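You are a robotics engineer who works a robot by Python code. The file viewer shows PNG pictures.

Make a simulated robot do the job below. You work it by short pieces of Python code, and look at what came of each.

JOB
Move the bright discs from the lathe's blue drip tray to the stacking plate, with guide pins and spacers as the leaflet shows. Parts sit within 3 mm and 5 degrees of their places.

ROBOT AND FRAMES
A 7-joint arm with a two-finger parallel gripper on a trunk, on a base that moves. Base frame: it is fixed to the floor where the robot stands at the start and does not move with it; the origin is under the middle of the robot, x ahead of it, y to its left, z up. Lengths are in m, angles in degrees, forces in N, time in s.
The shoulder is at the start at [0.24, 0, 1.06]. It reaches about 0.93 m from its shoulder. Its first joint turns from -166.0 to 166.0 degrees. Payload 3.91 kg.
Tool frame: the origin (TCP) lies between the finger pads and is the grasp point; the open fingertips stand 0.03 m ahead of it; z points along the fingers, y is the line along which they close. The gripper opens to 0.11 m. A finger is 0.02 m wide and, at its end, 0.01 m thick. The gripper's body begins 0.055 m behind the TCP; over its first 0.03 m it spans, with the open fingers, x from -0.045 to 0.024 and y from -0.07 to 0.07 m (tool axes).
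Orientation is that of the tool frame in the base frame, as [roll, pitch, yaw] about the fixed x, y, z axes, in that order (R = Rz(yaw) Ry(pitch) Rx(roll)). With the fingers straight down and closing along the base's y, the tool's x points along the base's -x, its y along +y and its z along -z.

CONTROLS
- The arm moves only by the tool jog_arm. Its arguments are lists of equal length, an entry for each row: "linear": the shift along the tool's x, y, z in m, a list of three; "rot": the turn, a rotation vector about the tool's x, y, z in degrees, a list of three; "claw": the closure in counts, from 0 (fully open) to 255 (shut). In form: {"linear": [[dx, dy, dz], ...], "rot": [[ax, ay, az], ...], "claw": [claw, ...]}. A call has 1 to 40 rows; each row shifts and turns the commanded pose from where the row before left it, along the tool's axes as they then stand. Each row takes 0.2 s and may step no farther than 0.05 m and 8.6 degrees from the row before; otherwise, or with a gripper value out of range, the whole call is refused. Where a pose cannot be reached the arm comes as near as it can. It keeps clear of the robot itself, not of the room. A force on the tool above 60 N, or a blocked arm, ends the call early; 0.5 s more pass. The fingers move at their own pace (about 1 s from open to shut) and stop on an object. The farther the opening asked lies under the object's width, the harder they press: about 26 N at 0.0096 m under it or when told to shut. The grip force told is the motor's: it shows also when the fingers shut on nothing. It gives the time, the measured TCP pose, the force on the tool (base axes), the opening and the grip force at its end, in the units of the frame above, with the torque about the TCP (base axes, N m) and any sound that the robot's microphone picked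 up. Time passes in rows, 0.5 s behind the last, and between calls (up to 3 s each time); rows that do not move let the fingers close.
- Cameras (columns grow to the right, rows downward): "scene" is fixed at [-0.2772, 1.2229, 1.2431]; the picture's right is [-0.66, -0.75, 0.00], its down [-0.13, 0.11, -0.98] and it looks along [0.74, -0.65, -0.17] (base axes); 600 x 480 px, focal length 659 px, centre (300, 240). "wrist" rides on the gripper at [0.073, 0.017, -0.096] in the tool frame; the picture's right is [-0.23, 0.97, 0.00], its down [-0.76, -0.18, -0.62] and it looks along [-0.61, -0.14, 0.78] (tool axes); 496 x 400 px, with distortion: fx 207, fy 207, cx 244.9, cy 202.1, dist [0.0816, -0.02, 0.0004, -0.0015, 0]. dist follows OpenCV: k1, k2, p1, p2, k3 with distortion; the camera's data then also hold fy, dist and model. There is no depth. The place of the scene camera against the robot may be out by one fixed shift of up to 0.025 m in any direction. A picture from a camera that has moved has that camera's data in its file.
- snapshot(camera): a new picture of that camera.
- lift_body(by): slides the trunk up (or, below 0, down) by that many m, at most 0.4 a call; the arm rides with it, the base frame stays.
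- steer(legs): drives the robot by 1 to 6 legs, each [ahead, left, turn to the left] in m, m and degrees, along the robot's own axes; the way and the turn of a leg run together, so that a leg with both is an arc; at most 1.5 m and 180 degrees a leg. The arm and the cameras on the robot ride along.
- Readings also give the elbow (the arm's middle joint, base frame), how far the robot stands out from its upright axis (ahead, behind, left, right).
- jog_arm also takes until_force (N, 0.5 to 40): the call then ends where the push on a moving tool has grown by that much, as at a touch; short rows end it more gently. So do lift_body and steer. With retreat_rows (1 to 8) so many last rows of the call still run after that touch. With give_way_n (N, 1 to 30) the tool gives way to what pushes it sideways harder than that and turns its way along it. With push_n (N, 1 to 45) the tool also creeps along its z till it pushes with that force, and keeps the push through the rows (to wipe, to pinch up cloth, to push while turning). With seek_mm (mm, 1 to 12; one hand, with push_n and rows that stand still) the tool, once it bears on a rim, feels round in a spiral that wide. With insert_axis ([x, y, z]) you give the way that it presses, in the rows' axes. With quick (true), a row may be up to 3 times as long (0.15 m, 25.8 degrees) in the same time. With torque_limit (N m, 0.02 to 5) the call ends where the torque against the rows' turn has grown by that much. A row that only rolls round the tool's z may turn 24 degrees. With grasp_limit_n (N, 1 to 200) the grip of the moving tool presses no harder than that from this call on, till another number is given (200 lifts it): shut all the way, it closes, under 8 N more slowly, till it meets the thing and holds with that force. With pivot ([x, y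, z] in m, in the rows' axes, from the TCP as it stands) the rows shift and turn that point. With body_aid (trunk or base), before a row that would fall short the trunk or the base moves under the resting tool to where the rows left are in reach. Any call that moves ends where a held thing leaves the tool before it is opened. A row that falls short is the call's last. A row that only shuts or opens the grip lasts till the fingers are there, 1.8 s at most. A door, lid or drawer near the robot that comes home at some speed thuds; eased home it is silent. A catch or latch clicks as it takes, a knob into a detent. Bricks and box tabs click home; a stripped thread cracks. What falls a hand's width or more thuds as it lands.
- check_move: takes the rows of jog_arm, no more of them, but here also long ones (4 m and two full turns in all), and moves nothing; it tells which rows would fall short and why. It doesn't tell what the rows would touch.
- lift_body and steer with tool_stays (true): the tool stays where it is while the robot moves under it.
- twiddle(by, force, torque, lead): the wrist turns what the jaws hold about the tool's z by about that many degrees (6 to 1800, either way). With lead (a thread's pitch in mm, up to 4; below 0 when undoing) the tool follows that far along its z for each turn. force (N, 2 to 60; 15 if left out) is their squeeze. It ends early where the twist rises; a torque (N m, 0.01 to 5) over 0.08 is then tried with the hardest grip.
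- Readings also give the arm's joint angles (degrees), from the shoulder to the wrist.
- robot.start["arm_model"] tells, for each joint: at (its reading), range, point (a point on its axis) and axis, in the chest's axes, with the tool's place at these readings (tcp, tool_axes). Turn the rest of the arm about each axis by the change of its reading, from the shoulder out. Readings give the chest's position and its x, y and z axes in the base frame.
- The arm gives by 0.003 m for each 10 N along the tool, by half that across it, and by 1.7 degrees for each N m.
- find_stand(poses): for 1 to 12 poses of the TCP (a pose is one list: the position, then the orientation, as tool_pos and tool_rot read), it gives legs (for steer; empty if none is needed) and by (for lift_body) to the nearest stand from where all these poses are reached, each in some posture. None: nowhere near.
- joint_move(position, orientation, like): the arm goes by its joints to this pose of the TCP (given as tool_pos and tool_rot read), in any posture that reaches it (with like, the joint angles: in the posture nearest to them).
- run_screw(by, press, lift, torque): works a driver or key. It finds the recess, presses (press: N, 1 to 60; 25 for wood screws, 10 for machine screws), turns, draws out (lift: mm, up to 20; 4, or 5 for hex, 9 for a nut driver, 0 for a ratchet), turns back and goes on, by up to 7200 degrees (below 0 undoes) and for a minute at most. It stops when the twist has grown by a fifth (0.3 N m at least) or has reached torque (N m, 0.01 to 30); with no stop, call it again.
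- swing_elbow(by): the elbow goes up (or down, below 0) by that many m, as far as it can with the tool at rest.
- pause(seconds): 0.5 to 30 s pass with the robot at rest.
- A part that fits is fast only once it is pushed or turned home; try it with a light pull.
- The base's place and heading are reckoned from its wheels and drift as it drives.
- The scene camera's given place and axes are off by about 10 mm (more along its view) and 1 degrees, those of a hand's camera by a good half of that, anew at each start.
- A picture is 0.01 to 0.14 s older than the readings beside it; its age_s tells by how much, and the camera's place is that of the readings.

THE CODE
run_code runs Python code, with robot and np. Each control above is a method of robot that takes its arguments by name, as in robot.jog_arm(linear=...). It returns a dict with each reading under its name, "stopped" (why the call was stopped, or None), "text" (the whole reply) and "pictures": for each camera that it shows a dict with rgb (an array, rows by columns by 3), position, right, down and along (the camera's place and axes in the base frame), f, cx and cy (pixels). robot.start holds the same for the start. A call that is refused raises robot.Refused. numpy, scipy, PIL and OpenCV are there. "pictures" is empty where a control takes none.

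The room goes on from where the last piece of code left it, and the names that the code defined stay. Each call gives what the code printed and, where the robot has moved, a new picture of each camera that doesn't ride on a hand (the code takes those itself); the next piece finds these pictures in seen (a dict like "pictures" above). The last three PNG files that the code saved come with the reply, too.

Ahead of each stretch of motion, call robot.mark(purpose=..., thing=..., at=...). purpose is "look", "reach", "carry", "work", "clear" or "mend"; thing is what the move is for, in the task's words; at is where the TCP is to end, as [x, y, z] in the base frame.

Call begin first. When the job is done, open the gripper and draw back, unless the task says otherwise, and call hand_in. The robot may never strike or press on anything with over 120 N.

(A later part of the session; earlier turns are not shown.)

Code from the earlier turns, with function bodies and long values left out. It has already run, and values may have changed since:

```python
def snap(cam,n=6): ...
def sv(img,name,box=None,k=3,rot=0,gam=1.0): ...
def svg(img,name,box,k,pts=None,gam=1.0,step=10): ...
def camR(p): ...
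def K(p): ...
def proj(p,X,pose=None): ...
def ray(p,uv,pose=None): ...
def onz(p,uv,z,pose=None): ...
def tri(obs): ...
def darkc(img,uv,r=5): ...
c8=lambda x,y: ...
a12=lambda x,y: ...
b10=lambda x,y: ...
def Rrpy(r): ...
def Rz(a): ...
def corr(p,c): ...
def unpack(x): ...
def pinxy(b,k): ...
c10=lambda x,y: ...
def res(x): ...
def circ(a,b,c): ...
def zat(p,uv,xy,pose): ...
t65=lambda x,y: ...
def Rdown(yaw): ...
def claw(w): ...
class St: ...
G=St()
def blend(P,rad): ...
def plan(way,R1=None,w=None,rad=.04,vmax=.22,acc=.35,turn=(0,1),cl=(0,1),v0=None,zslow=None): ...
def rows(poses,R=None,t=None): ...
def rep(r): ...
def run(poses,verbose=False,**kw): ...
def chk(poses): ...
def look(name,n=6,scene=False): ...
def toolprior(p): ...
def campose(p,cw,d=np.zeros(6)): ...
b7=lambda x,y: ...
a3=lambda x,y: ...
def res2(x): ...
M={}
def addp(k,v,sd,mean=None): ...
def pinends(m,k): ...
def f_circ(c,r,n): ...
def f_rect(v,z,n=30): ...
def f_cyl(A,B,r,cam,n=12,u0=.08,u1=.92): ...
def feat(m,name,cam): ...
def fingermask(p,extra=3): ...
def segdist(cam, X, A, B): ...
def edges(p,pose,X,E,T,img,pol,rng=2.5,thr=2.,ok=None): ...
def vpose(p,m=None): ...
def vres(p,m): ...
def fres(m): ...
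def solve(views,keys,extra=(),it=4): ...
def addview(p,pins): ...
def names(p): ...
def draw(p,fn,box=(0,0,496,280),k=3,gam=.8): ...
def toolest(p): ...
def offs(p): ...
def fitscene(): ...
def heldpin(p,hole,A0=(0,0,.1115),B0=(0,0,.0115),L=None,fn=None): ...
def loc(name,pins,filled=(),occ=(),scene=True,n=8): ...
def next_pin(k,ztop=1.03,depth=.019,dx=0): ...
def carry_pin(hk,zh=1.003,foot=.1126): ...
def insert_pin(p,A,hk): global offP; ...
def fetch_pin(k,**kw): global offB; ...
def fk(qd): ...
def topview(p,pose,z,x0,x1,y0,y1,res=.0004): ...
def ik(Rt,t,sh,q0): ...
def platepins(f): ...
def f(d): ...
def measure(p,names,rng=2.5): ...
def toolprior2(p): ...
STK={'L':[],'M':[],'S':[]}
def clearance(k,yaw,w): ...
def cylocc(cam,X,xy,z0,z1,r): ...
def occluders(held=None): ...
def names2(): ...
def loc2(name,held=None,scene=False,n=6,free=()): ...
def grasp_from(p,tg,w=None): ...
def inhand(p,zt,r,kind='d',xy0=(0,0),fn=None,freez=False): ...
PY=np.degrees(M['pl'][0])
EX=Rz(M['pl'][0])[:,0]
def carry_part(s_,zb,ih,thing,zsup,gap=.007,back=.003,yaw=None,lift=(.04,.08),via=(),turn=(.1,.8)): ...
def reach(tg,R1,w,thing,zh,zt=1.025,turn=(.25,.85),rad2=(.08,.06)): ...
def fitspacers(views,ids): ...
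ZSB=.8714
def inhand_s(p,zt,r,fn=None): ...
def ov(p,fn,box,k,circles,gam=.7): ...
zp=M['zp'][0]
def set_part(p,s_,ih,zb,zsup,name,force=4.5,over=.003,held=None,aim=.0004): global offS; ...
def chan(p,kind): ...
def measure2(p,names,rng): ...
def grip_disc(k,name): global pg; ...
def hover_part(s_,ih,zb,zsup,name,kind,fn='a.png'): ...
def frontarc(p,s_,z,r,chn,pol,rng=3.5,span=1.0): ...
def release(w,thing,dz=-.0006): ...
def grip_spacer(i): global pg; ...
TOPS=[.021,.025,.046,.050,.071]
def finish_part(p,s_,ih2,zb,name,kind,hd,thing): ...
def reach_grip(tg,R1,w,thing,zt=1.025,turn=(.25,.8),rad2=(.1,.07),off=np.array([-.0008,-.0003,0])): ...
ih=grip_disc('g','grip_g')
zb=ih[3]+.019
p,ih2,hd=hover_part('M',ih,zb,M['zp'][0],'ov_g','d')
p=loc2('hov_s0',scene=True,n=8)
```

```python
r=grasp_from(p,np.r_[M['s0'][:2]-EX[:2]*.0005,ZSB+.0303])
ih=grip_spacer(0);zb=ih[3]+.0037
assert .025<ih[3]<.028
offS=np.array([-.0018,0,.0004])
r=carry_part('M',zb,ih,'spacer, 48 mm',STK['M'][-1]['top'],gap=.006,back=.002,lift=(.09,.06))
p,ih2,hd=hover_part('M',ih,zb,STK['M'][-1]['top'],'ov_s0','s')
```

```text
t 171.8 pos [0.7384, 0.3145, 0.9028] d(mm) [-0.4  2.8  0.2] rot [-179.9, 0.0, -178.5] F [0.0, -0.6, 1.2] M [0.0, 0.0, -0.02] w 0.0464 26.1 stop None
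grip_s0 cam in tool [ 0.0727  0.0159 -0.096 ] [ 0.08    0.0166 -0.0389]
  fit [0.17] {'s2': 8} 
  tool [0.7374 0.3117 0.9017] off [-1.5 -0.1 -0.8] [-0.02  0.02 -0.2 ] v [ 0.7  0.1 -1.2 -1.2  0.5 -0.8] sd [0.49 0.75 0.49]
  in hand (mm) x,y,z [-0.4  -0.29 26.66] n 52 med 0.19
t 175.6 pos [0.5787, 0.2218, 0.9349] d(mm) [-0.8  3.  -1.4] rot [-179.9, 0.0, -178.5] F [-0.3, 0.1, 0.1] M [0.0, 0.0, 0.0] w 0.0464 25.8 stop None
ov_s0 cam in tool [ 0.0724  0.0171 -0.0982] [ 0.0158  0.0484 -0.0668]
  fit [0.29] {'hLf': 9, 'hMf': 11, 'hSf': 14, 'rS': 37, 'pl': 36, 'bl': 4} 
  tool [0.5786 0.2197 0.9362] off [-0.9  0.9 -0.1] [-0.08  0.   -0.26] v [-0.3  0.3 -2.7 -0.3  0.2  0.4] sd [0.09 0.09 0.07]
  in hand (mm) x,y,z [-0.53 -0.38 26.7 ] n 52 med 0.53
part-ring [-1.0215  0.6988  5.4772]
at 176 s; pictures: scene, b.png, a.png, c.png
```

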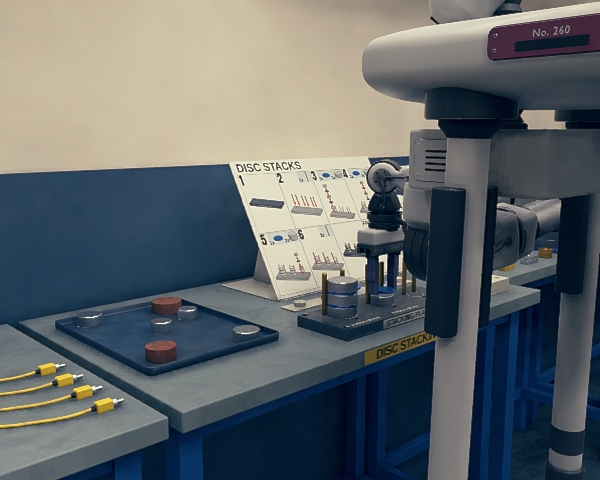

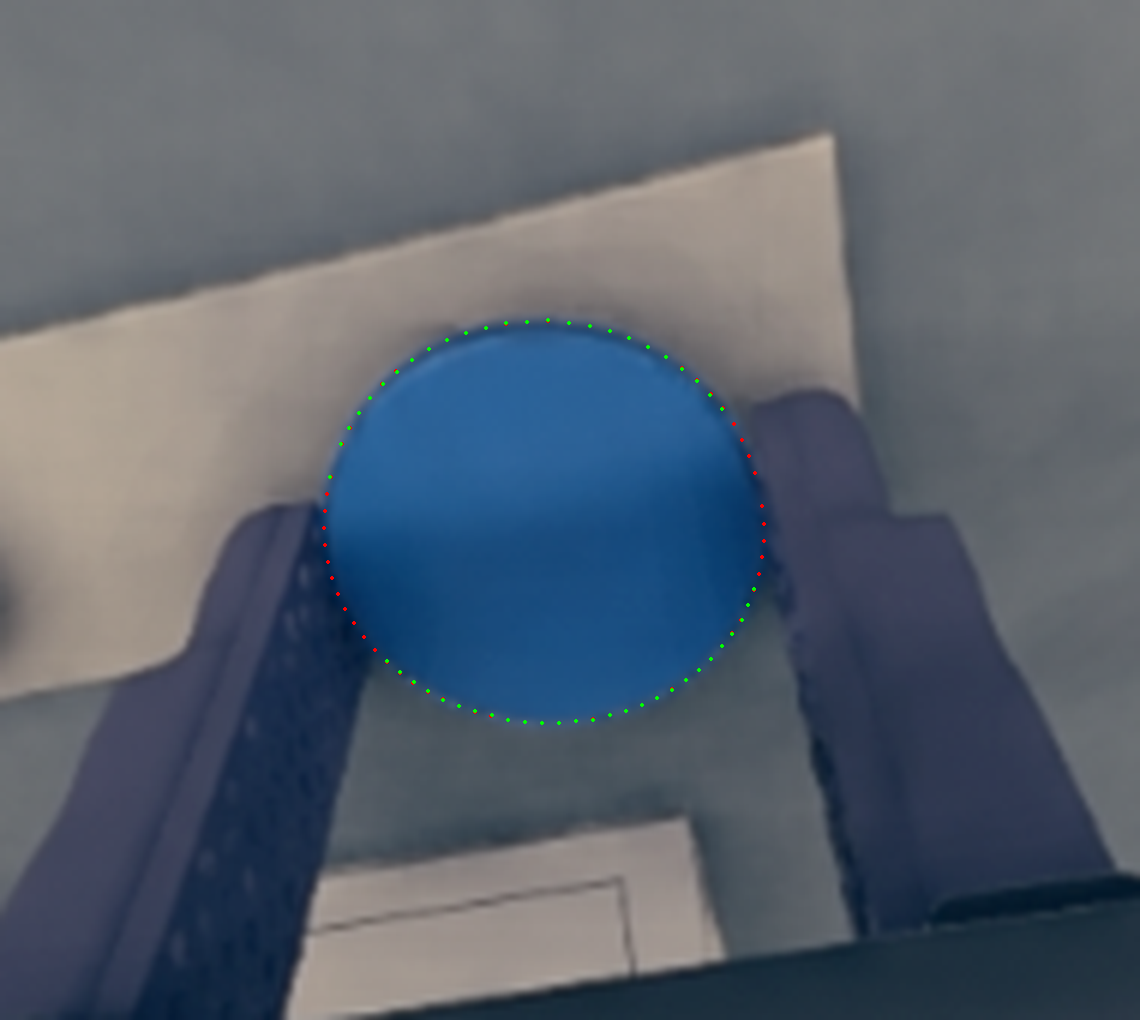

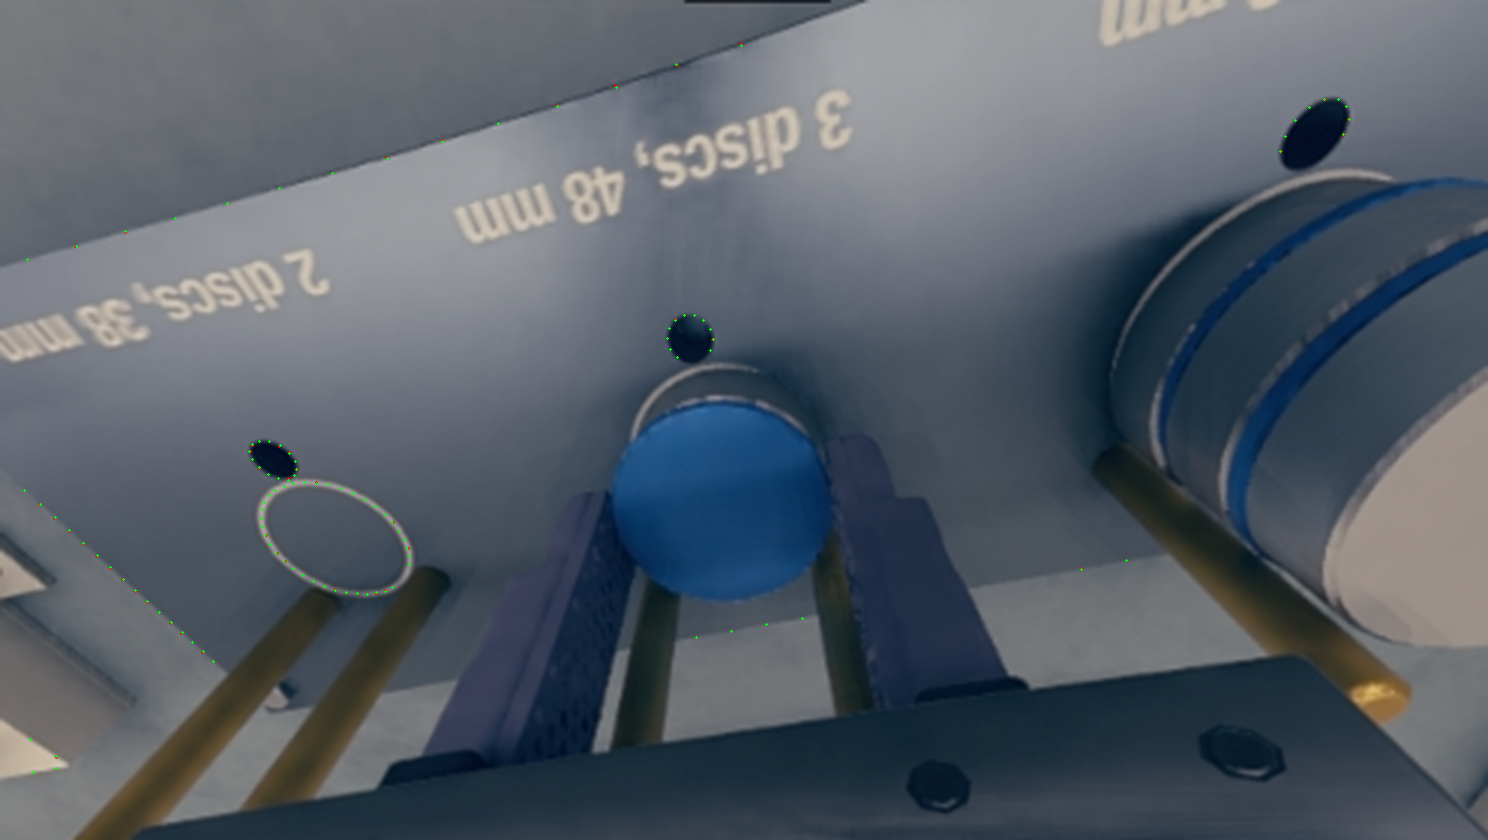

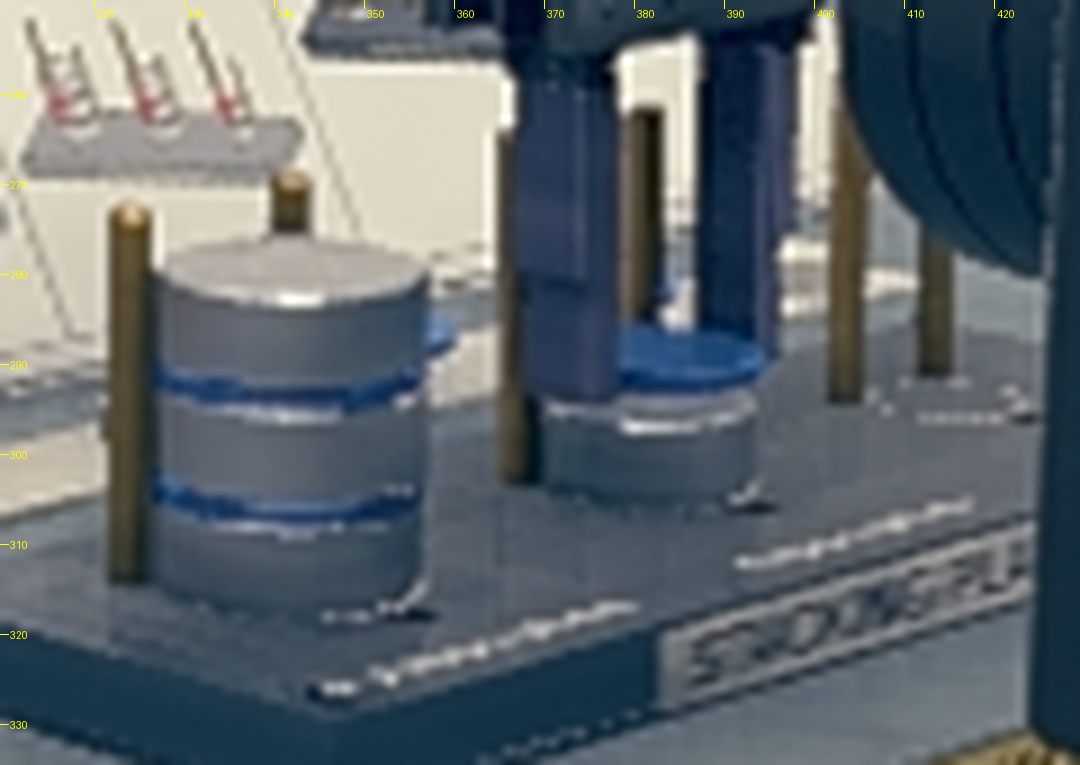

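```python
offT=np.array([-.0014,.0005])
q=finish_part(p,'M',ih2,zb,'set_s0','s',hd,'spacer, 48 mm')
r=reach(np.r_[M['dh'][:2]+[0,.001],.8955],Rdown(PY),.057,'bright disc, 48 mm',.922,rad2=(.08,.06))
p=loc2('hov_h',scene=True,free=['dh'])
draw(p,'a.png');topview(p,vpose(p),.865,.55,.70,.45,.62,.00015).save('c.png')
```

```text
move [ 1.7 -0.4 -5.5]
t 177.5 pos [0.5805, 0.2213, 0.9314] d(mm) [-0.8  2.9  2. ] rot [-179.9, 0.0, -178.5] F [0.4, 0.6, 0.8] M [0.04, -0.02, 0.03] w 0.0464 26.0 stop stopped in row 7: the force on the tool changed by as much as was asked; the commanded pose now lies on the row's line, as far along as the tool got
set_s0 cam in tool [ 0.0731  0.0165 -0.0976] [ 0.0024  0.0478 -0.0521]
  fit [0.29] {'hLf': 9, 'hMf': 11, 'hSf': 14, 'rS': 37, 'pl': 35, 'bl': 3} 
  tool [0.5797 0.219  0.932 ] off [-1.5  0.6  2.6] [-0.06 -0.01 -0.24] v [ 0.   0.3 -2.2 -0.6  0.4  0. ] sd [0.08 0.09 0.06]
  part-ring [0.1 0.  1.3]
t 178.3 pos [0.5806, 0.2208, 0.9324] d(mm) [-0.7  2.4  0.3] rot [-180.0, 0.0, -178.5] F [0.3, 0.1, 0.0] M [0.0, 0.01, -0.02] w 0.0576 0.1 stop None
t 182.5 pos [0.6199, 0.5407, 0.9192] d(mm) [-1.7  3.9 -2.8] rot [-179.9, 0.0, -178.5] F [0.0, -0.2, -0.5] M [0.0, -0.02, 0.02] w 0.0576 0.0 stop None
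hov_h cam in tool [ 0.0737  0.0168 -0.0974] [ 0.0534  0.0005 -0.0414]
  fit [0.16] {'pl': 18, 'dh': 47} 
  tool [0.6206 0.5372 0.9201] off [-1.   0.4 -1.9] [-0.09 -0.   -0.12] v [-0.4 -0.1  0.2  0.5 -0.8  0.5] sd [0.5 0.5 0.4]
   dh [0.6215 0.5356 0.0242] [0.47 0.44 0.07]
at 183 s; pictures: scene, b.png, a.png, c.png
```

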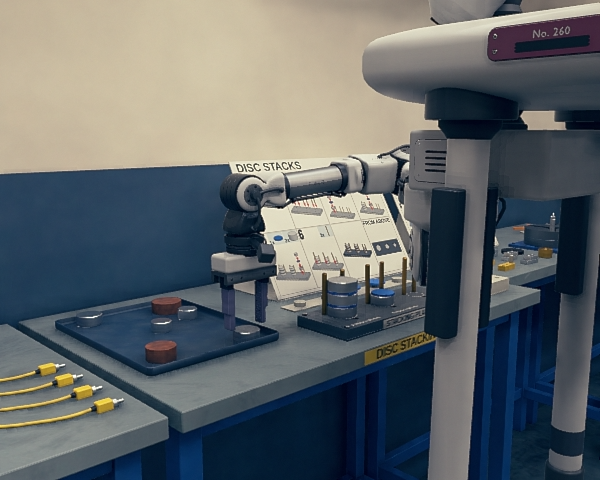

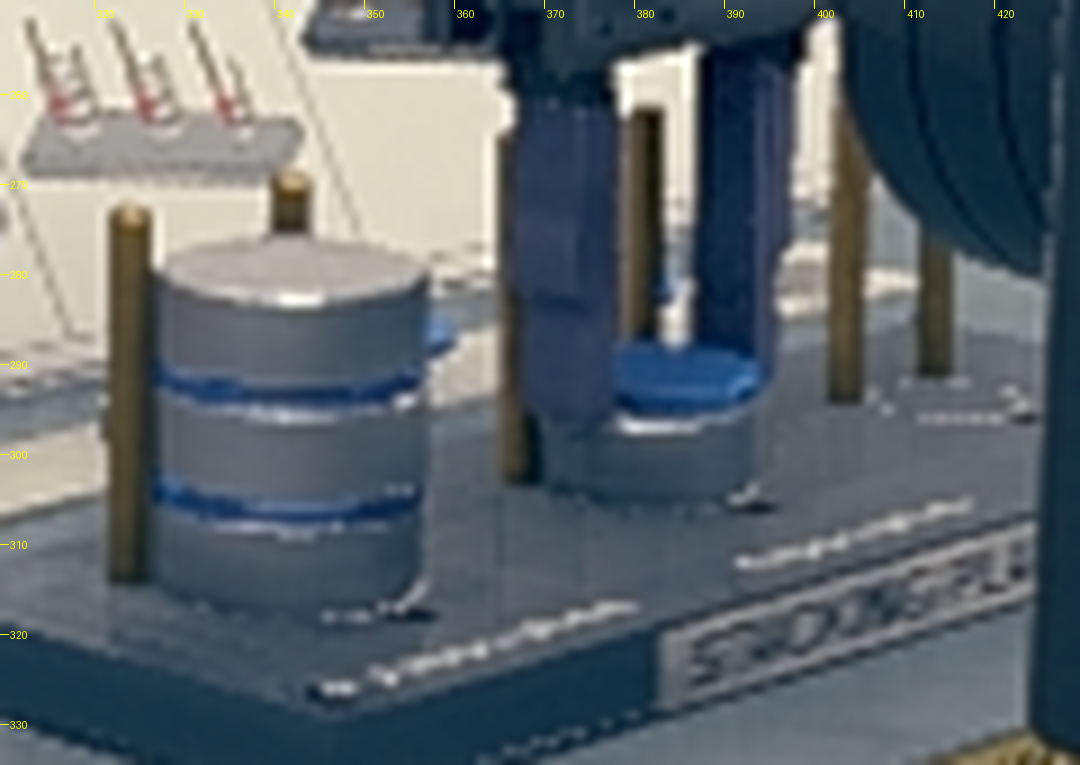

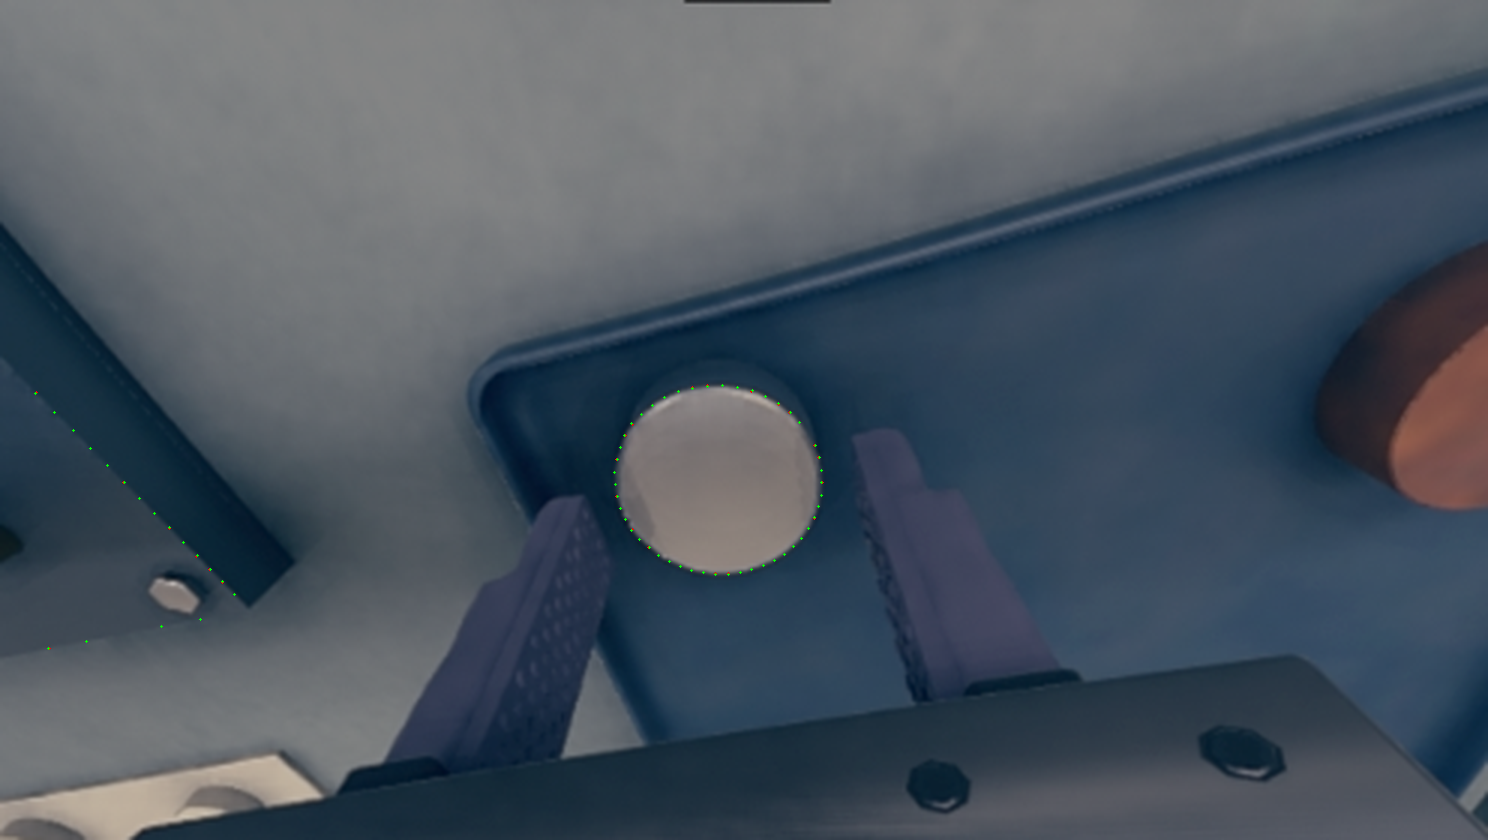

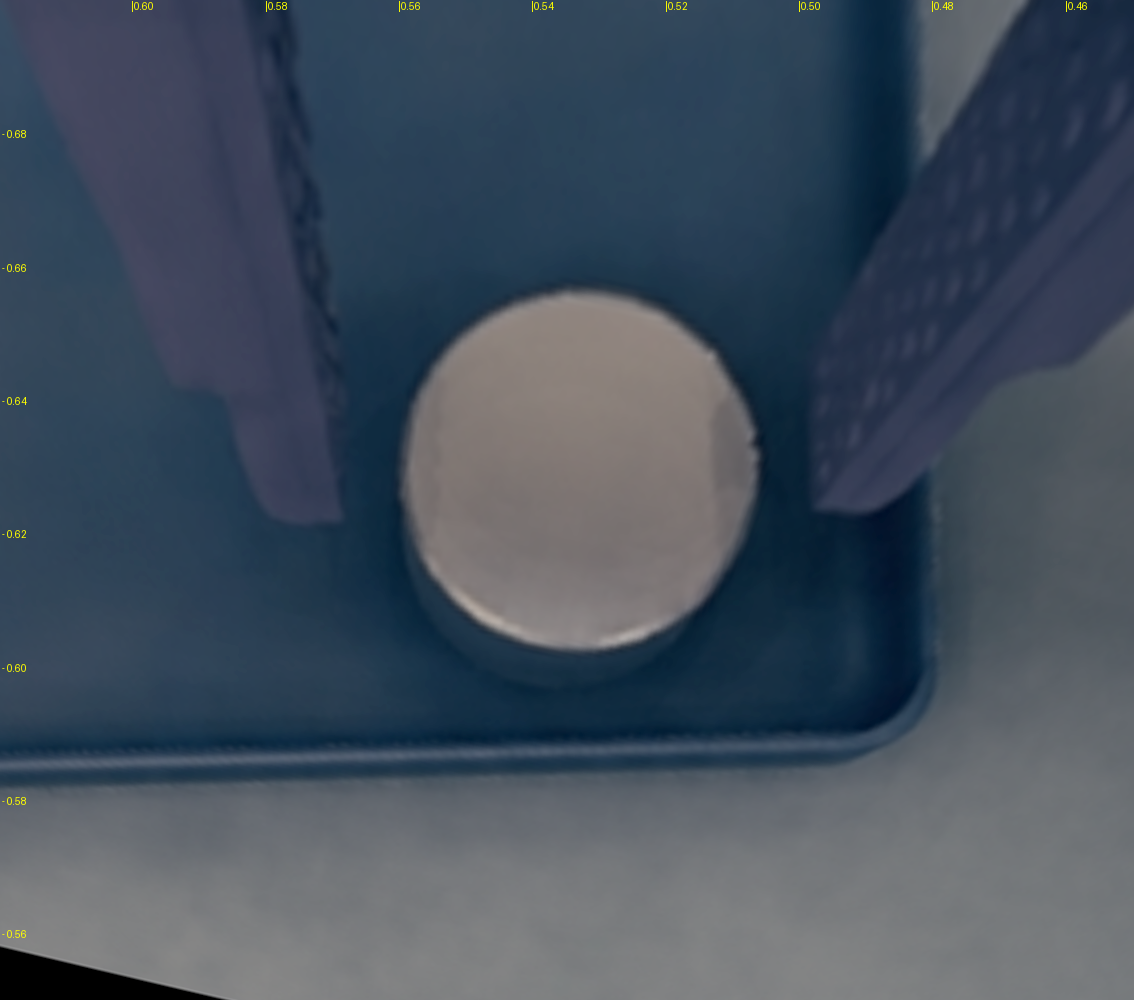

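```python
r=grasp_from(p,np.r_[M['dh'][:2]-EX[:2]*.001,.8955])
ih=grip_disc('h','grip_h');zb=ih[3]+.019
offS=np.array([-.0016,0,-.0008])
r=carry_part('M',zb,ih,'bright disc, 48 mm',STK['M'][-1]['top'],gap=.006,back=.002,lift=(.1,.09))
p,ih2,hd=hover_part('M',ih,zb,STK['M'][-1]['top'],'ov_h','d')
print('spacer offset',frontarc(p,'M',M['zp'][0]+.0213,.0238,'br',-1,span=.7))
```

```text
t 184.6 pos [0.6189, 0.5374, 0.8952] d(mm) [-2.3  2.1 -2.2] rot [-179.9, 0.0, -178.5] F [-0.4, 1.1, -0.3] M [-0.02, 0.02, -0.01] w 0.047 25.3 stop None
grip_h cam in tool [ 0.0732  0.0182 -0.0963] [-0.0175  0.0903 -0.0055]
  fit [0.07] {'pl': 12} 
  tool [0.6195 0.5354 0.8952] off [-1.7  0.1 -2.2] [-0.04 -0.04 -0.11] v [-0.1 -0.   0.1  0.1 -0.1  0.1] sd [0.55 0.68 0.5 ]
  in hand (mm) x,y,r,z [-1.92 -0.08 24.   15.15] n 49 med 0.17
t 189.1 pos [0.5752, 0.2214, 0.9437] d(mm) [-2.6  2.9 -1.6] rot [-179.7, -0.2, -178.4] F [-0.4, -0.2, -2.4] M [-0.01, 0.02, 0.0] w 0.047 26.2 stop None
ov_h cam in tool [ 0.0724  0.0169 -0.0961] [-0.0656  0.0536  0.014 ]
  fit [0.27] {'hLf': 10, 'hMf': 11, 'hSf': 14, 'rS': 37, 'pl': 40, 'bl': 7} 
  tool [0.5748 0.2189 0.9434] off [-3.   0.3 -1.9] [-0.2   0.17 -0.15] v [ 0.9  0.7 -1.9 -0.6 -0.1 -0.1] sd [0.1  0.1  0.07]
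  in hand (mm) x,y,r,z [-1.96 -0.09 23.95 15.15] n 49 med 0.19
part-ring [-3.5014  0.1293  4.884 ]
spacer offset (array([-0.7, -1.5]), 10)
at 189 s; pictures: scene, a.png, c.png
```

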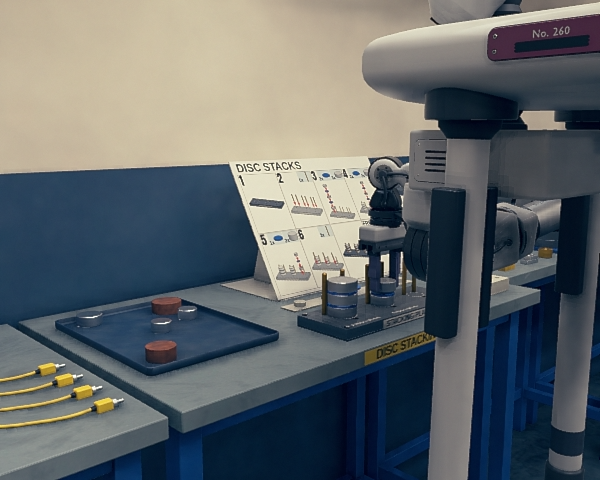

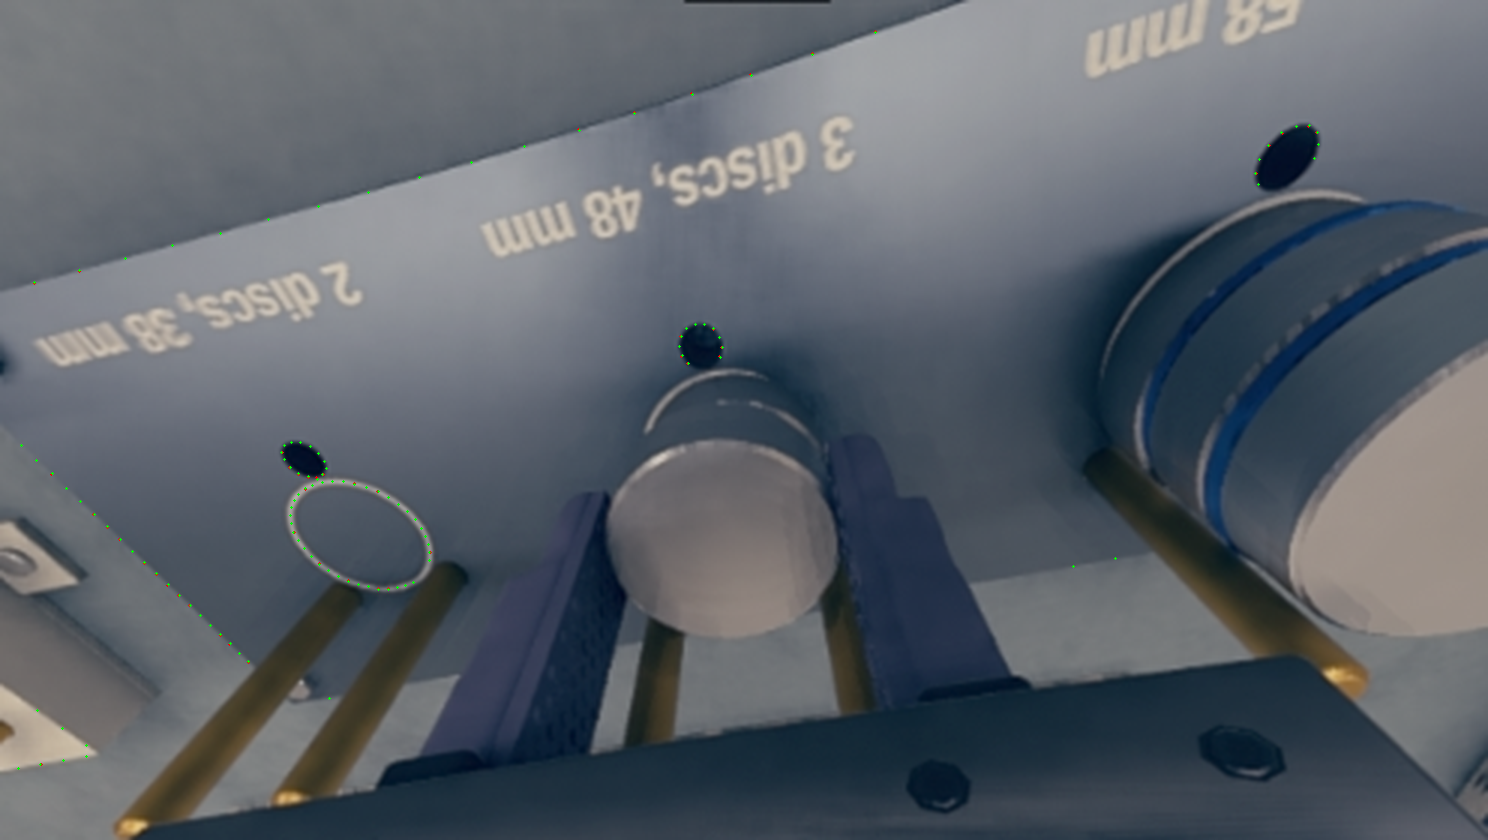

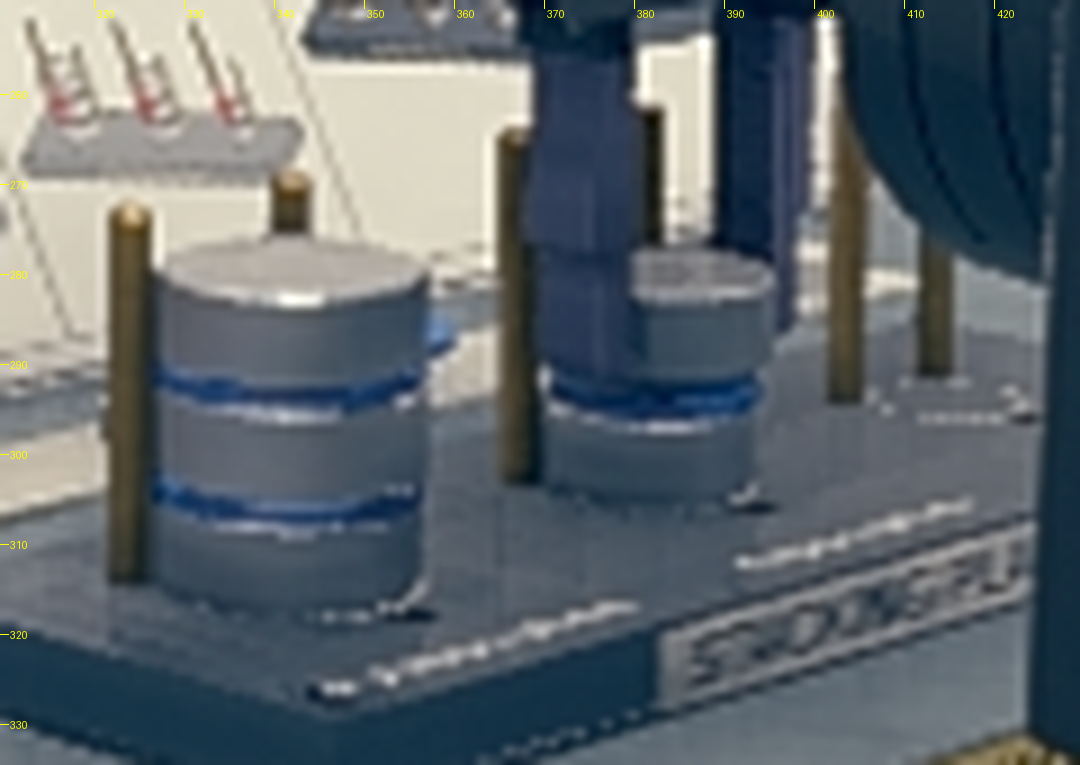

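```python
offT=np.array([-.0027,.0004])
q=finish_part(p,'M',ih2,zb,'set_h','d',hd,'bright disc, 48 mm')
print('spacer offset',frontarc(q,'M',M['zp'][0]+.0213,.0238,'br',-1,span=.7))
ov(q,'c.png',(190,95,300,215),8,[(np.r_[M['rM'][:2],zp+z_],.024,c_) for z_,c_ in((.001,(0,255,0)),(.021,(255,255,0)),(.044,(0,255,255)))])
r=reach(np.r_[M['s3'][:2]+[.0015,0],.902],Rdown(-18),.060,'spacer, 48 mm',.917,rad2=(.06,.05),turn=(.2,.7))
print(r['joint angles'])
p=loc2('hov_s3',scene=True,n=8)
draw(p,'a.png')
```

```text
move [ 3.7 -0.2 -4.9]
t 191.2 pos [0.5808, 0.2218, 0.9388] d(mm) [-0.7  3.4  0.9] rot [-179.7, -0.2, -178.4] F [0.1, -0.2, -0.5] M [0.02, -0.06, -0.02] w 0.047 25.8 stop None
set_h cam in tool [ 0.0721  0.0172 -0.0961] [-0.0372  0.078   0.1224]
  fit [0.27] {'hLf': 9, 'hMf': 11, 'hSf': 14, 'rS': 37, 'pl': 31, 'bl': 4} 
  tool [0.5805 0.2186 0.9384] off [-1.   0.3  0.4] [-0.18  0.17 -0.18] v [ 0.4  0.6 -1.9 -0.6 -0.9 -0.3] sd [0.09 0.1  0.07]
  part-ring [ 2.2 -0.1 -0.2]
Traceback (most recent call last):
  File "code57", line 3, in <module>
    q=finish_part(p,'M',ih2,zb,'set_h','d',hd,'bright disc, 48 mm')
  File "code52", line 6, in finish_part
    assert np.hypot(*q['err'][:2])<.0016 and -.0012<q['err'][2]<.002 and q['err'][0]>-.0007,q['err']
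           ^^^^^^^^^^^^^^^^^^^^^^^^^^^^^^^^^^^^^^^^^^^^^^^^^^^^^^^^^^^^^^^^^^^^^^^^^^^^^^^^
AssertionError: [ 0.0022 -0.0001 -0.0002]
at 191 s; pictures: scene, b.png
```

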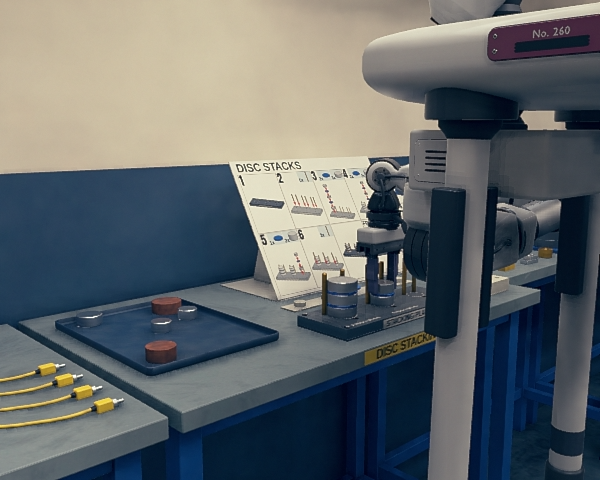

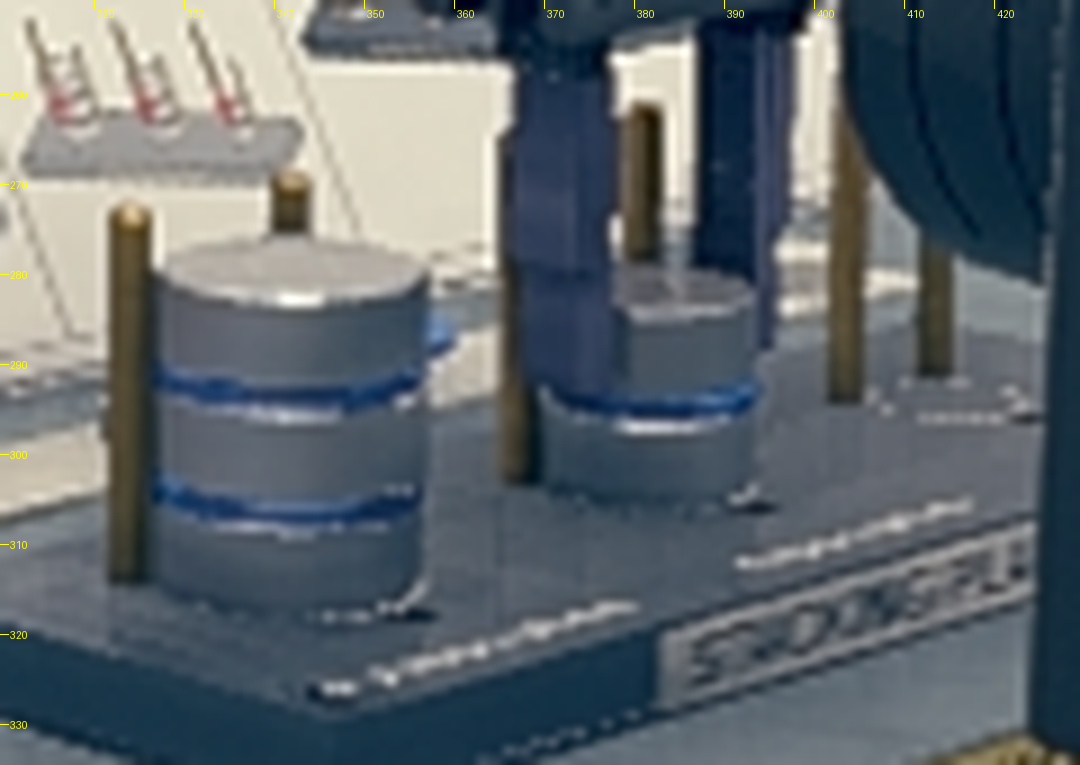

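```python
robot.mark(purpose='carry',thing='bright disc, 48 mm',at=list(G.t+[-.0014,0,0]))
t0_=G.t.copy()
run([(G.R,t0_+d_,255) for d_ in np.array([[0,0,.002],[-.0005,0,.0035],[-.0013,0,.0035],[-.0013,0,.002],[-.0013,0,.0006]])])
q=loc2('set_h2',held=hd);ih2=inhand(q,ih2[3],ih2[2],xy0=ih2[:2])
R_,t_=toolest(q);q['err']=t_+R_@np.array([ih2[0],ih2[1],zb])-np.r_[M['rM'][:2],STK['M'][-1]['top']];print(1000*q['err'])
print('spacer offset',frontarc(q,'M',M['zp'][0]+.0213,.0238,'br',-1,span=.7))
ov(q,'c.png',(190,95,300,215),8,[(np.r_[M['rM'][:2],zp+z_],.024,c_) for z_,c_ in((.001,(0,255,0)),(.021,(255,255,0)),(.044,(0,255,255)))])
```

```text
t 192.6 pos [0.5784, 0.2213, 0.9383] d(mm) [-1.8  2.9 -0.2] rot [-179.7, -0.3, -178.4] F [-0.1, 0.1, -2.8] M [-0.01, -0.02, 0.0] w 0.047 25.6 stop None
set_h2 cam in tool [ 0.0726  0.0166 -0.0972] [-0.0618  0.0937  0.0724]
  fit [0.31] {'hLf': 9, 'hMf': 11, 'hSf': 14, 'rS': 37, 'pl': 33, 'bl': 5} 
  tool [0.5789 0.2188 0.9386] off [-1.3  0.4  0.1] [-0.19  0.25 -0.17] v [ 0.4  0.4 -2.1  0.4  0.1 -0. ] sd [0.09 0.1  0.07]
  in hand (mm) x,y,r,z [-1.92 -0.07 23.91 15.15] n 49 med 0.28
[0.5041 0.0791 0.112 ]
spacer offset (array([ 0.1, -0.3]), 25)
at 193 s; pictures: scene, c.png
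```

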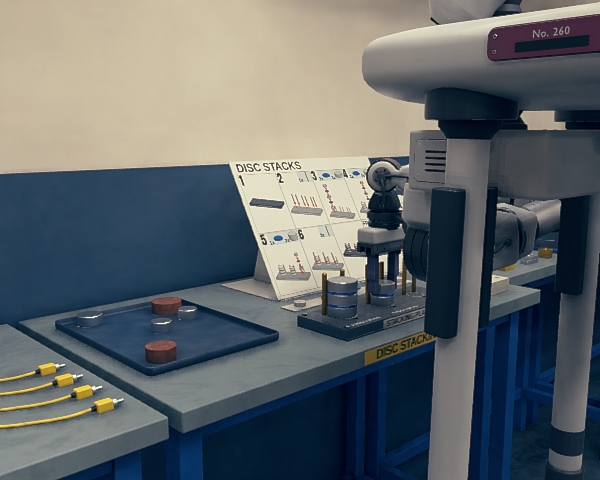

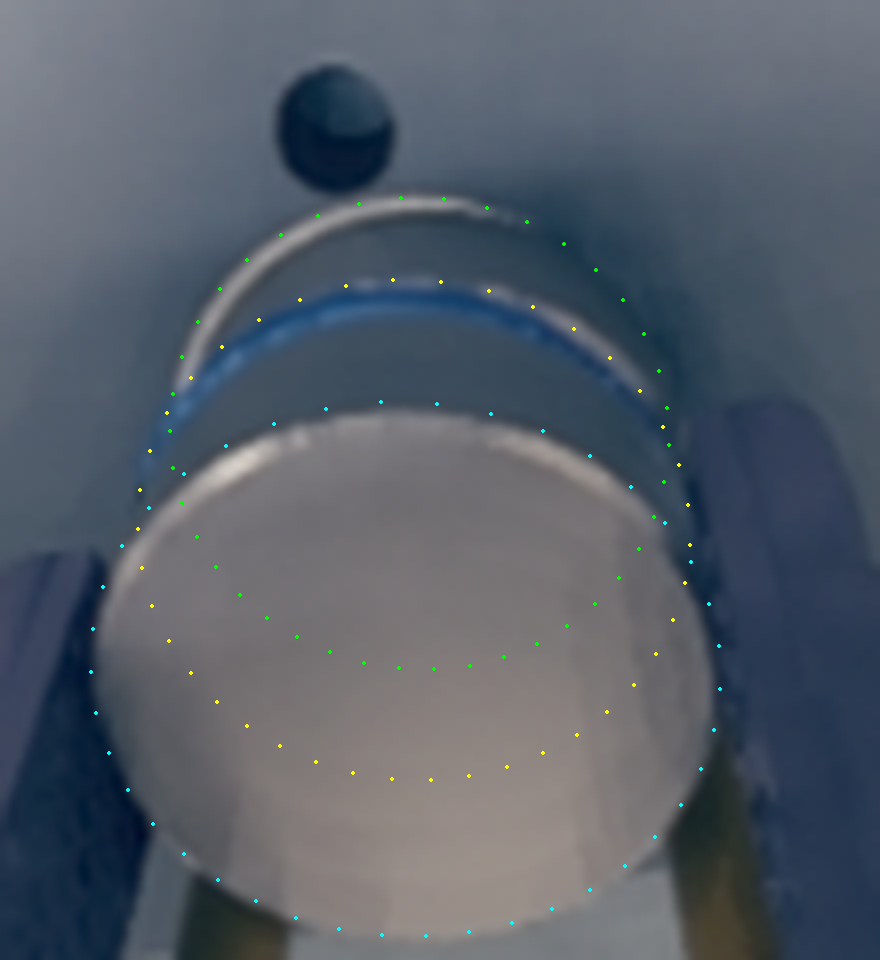

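```python
STK['M'].append(dict(kind='d',r=.024,top=M['zp'][0]+TOPS[2],xy=M['rM'][:2]+q['err'][:2]))
release(.058,'bright disc, 48 mm',dz=-.0007)
r=reach(np.r_[M['s3'][:2]+[.001,0],.902],Rdown(-18),.060,'spacer, 48 mm',.917,rad2=(.06,.05),turn=(.2,.7))
print(r['joint angles'])
p=loc2('hov_s3',scene=True,n=8)
draw(p,'a.png');svg(p['scene']['rgb'],'b.png',(310,250,430,335),9,gam=.8)
```

```text
t 193.5 pos [0.5786, 0.2221, 0.9363] d(mm) [-1.6  3.7 -1.5] rot [-179.7, -0.2, -178.4] F [0.2, -0.8, -0.4] M [-0.02, 0.01, 0.02] w 0.0573 0.0 stop None
t 197.1 pos [0.736, 0.0679, 0.9151] d(mm) [-1.   2.5 -1.9] rot [-179.9, -0.1, 162.0] F [0.3, 0.1, 0.6] M [0.04, 0.01, 0.02] w 0.0594 0.1 stop None
[80.2, 96.3, -87.5, 84.8, -84.0, 93.1, -157.2]
hov_s3 cam in tool [ 0.0732  0.0171 -0.0971] [-0.067   0.0186  0.1384]
  fit [0.4] {'s2': 22, 's3': 24} 
  tool [0.7354 0.0653 0.9154] off [-1.6 -0.1 -1.6] [-0.03  0.04 -0.16] v [-0.4  0.1  1.  -0.1  0.2 -0.1] sd [0.12 0.11 0.13]
at 197 s; pictures: scene, a.png, b.png
```

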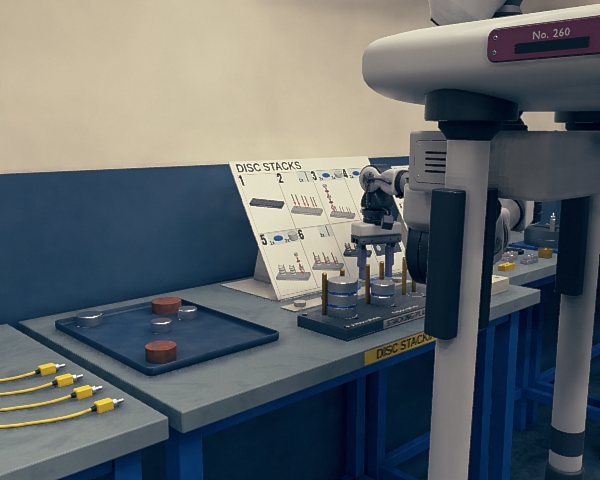

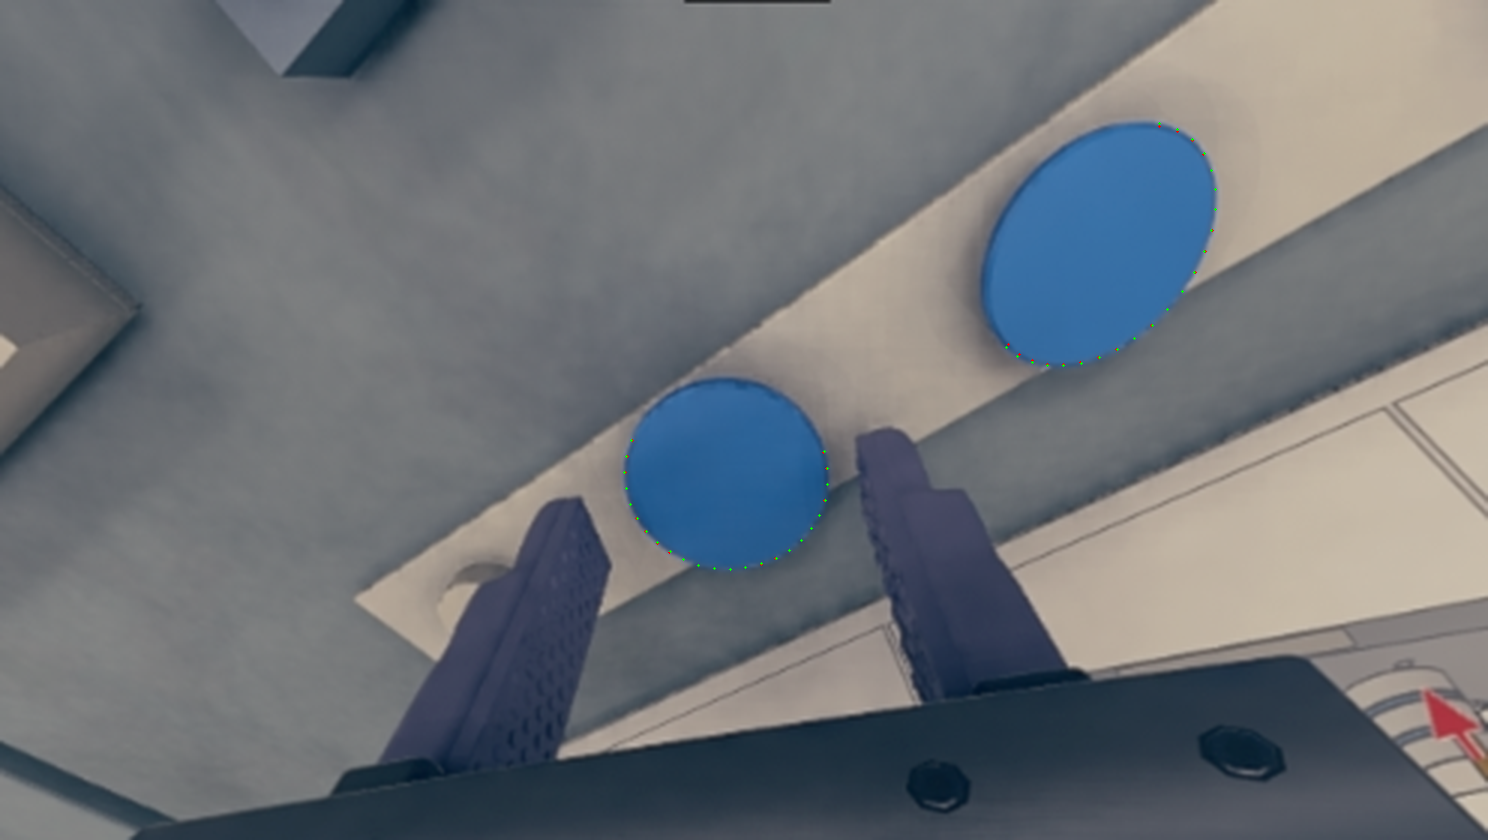

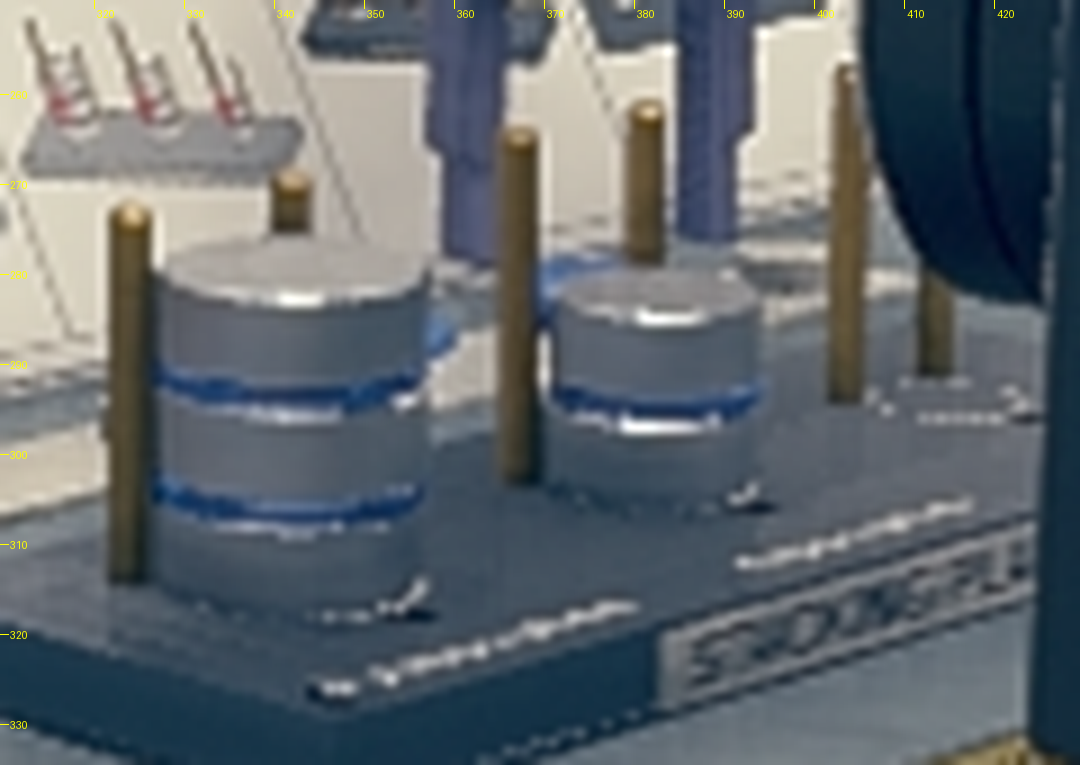

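```python
r=grasp_from(p,np.r_[M['s3'][:2]-EX[:2]*.0005,ZSB+.0303])
ih=grip_spacer(3);zb=ih[3]+.0037
assert .025<ih[3]<.028
offS=np.array([-.0016,.0004,-.0012])
r=carry_part('M',zb,ih,'spacer, 48 mm',STK['M'][-1]['top'],gap=.006,back=.0015,lift=(.09,.06),turn=(.3,.85))
p,ih2,hd=hover_part('M',ih,zb,STK['M'][-1]['top'],'ov_s3','s')
```

```text
t 199.2 pos [0.7352, 0.0694, 0.9025] d(mm) [-1.5  3.9 -0.8] rot [-179.9, 0.0, 162.0] F [0.1, -0.1, -0.7] M [-0.01, -0.05, 0.02] w 0.0465 26.1 stop None
grip_s3 cam in tool [ 0.0719  0.0161 -0.0968] [-0.0038  0.0194 -0.0948]
  fit [0.27] {'s2': 22} 
  tool [0.7356 0.0662 0.9006] off [-1.1  0.7 -2.8] [-0.13  0.   -0.14] v [-0.7  0.  -0.2  0.5  0.3 -2.1] sd [0.28 0.18 0.33]
  in hand (mm) x,y,z [-1.81 -0.28 27.53] n 53 med 0.23
t 202.7 pos [0.5787, 0.2218, 0.9642] d(mm) [0.3 3.4 0.4] rot [-179.9, -0.6, -178.5] F [0.4, 0.5, -0.4] M [0.01, -0.02, -0.01] w 0.0465 26.4 stop None
ov_s3 cam in tool [ 0.0738  0.0165 -0.0955] [-0.0998 -0.0442 -0.1172]
  fit [0.23] {'hLf': 9, 'hMf': 11, 'hSf': 14, 'rS': 37, 'pl': 37, 'bl': 11} 
  tool [0.5775 0.2186 0.9644] off [-0.9  0.2  0.6] [-0.13  0.58 -0.21] v [ 0.2  0.8 -1.6 -0.6 -0.5  0.7] sd [0.13 0.12 0.09]
  in hand (mm) x,y,z [-1.61 -0.04 27.47] n 51 med 0.39
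part-ring [-1.3019 -0.0383  7.8164]
at 203 s; pictures: scene, b.png, a.png, c.png
```

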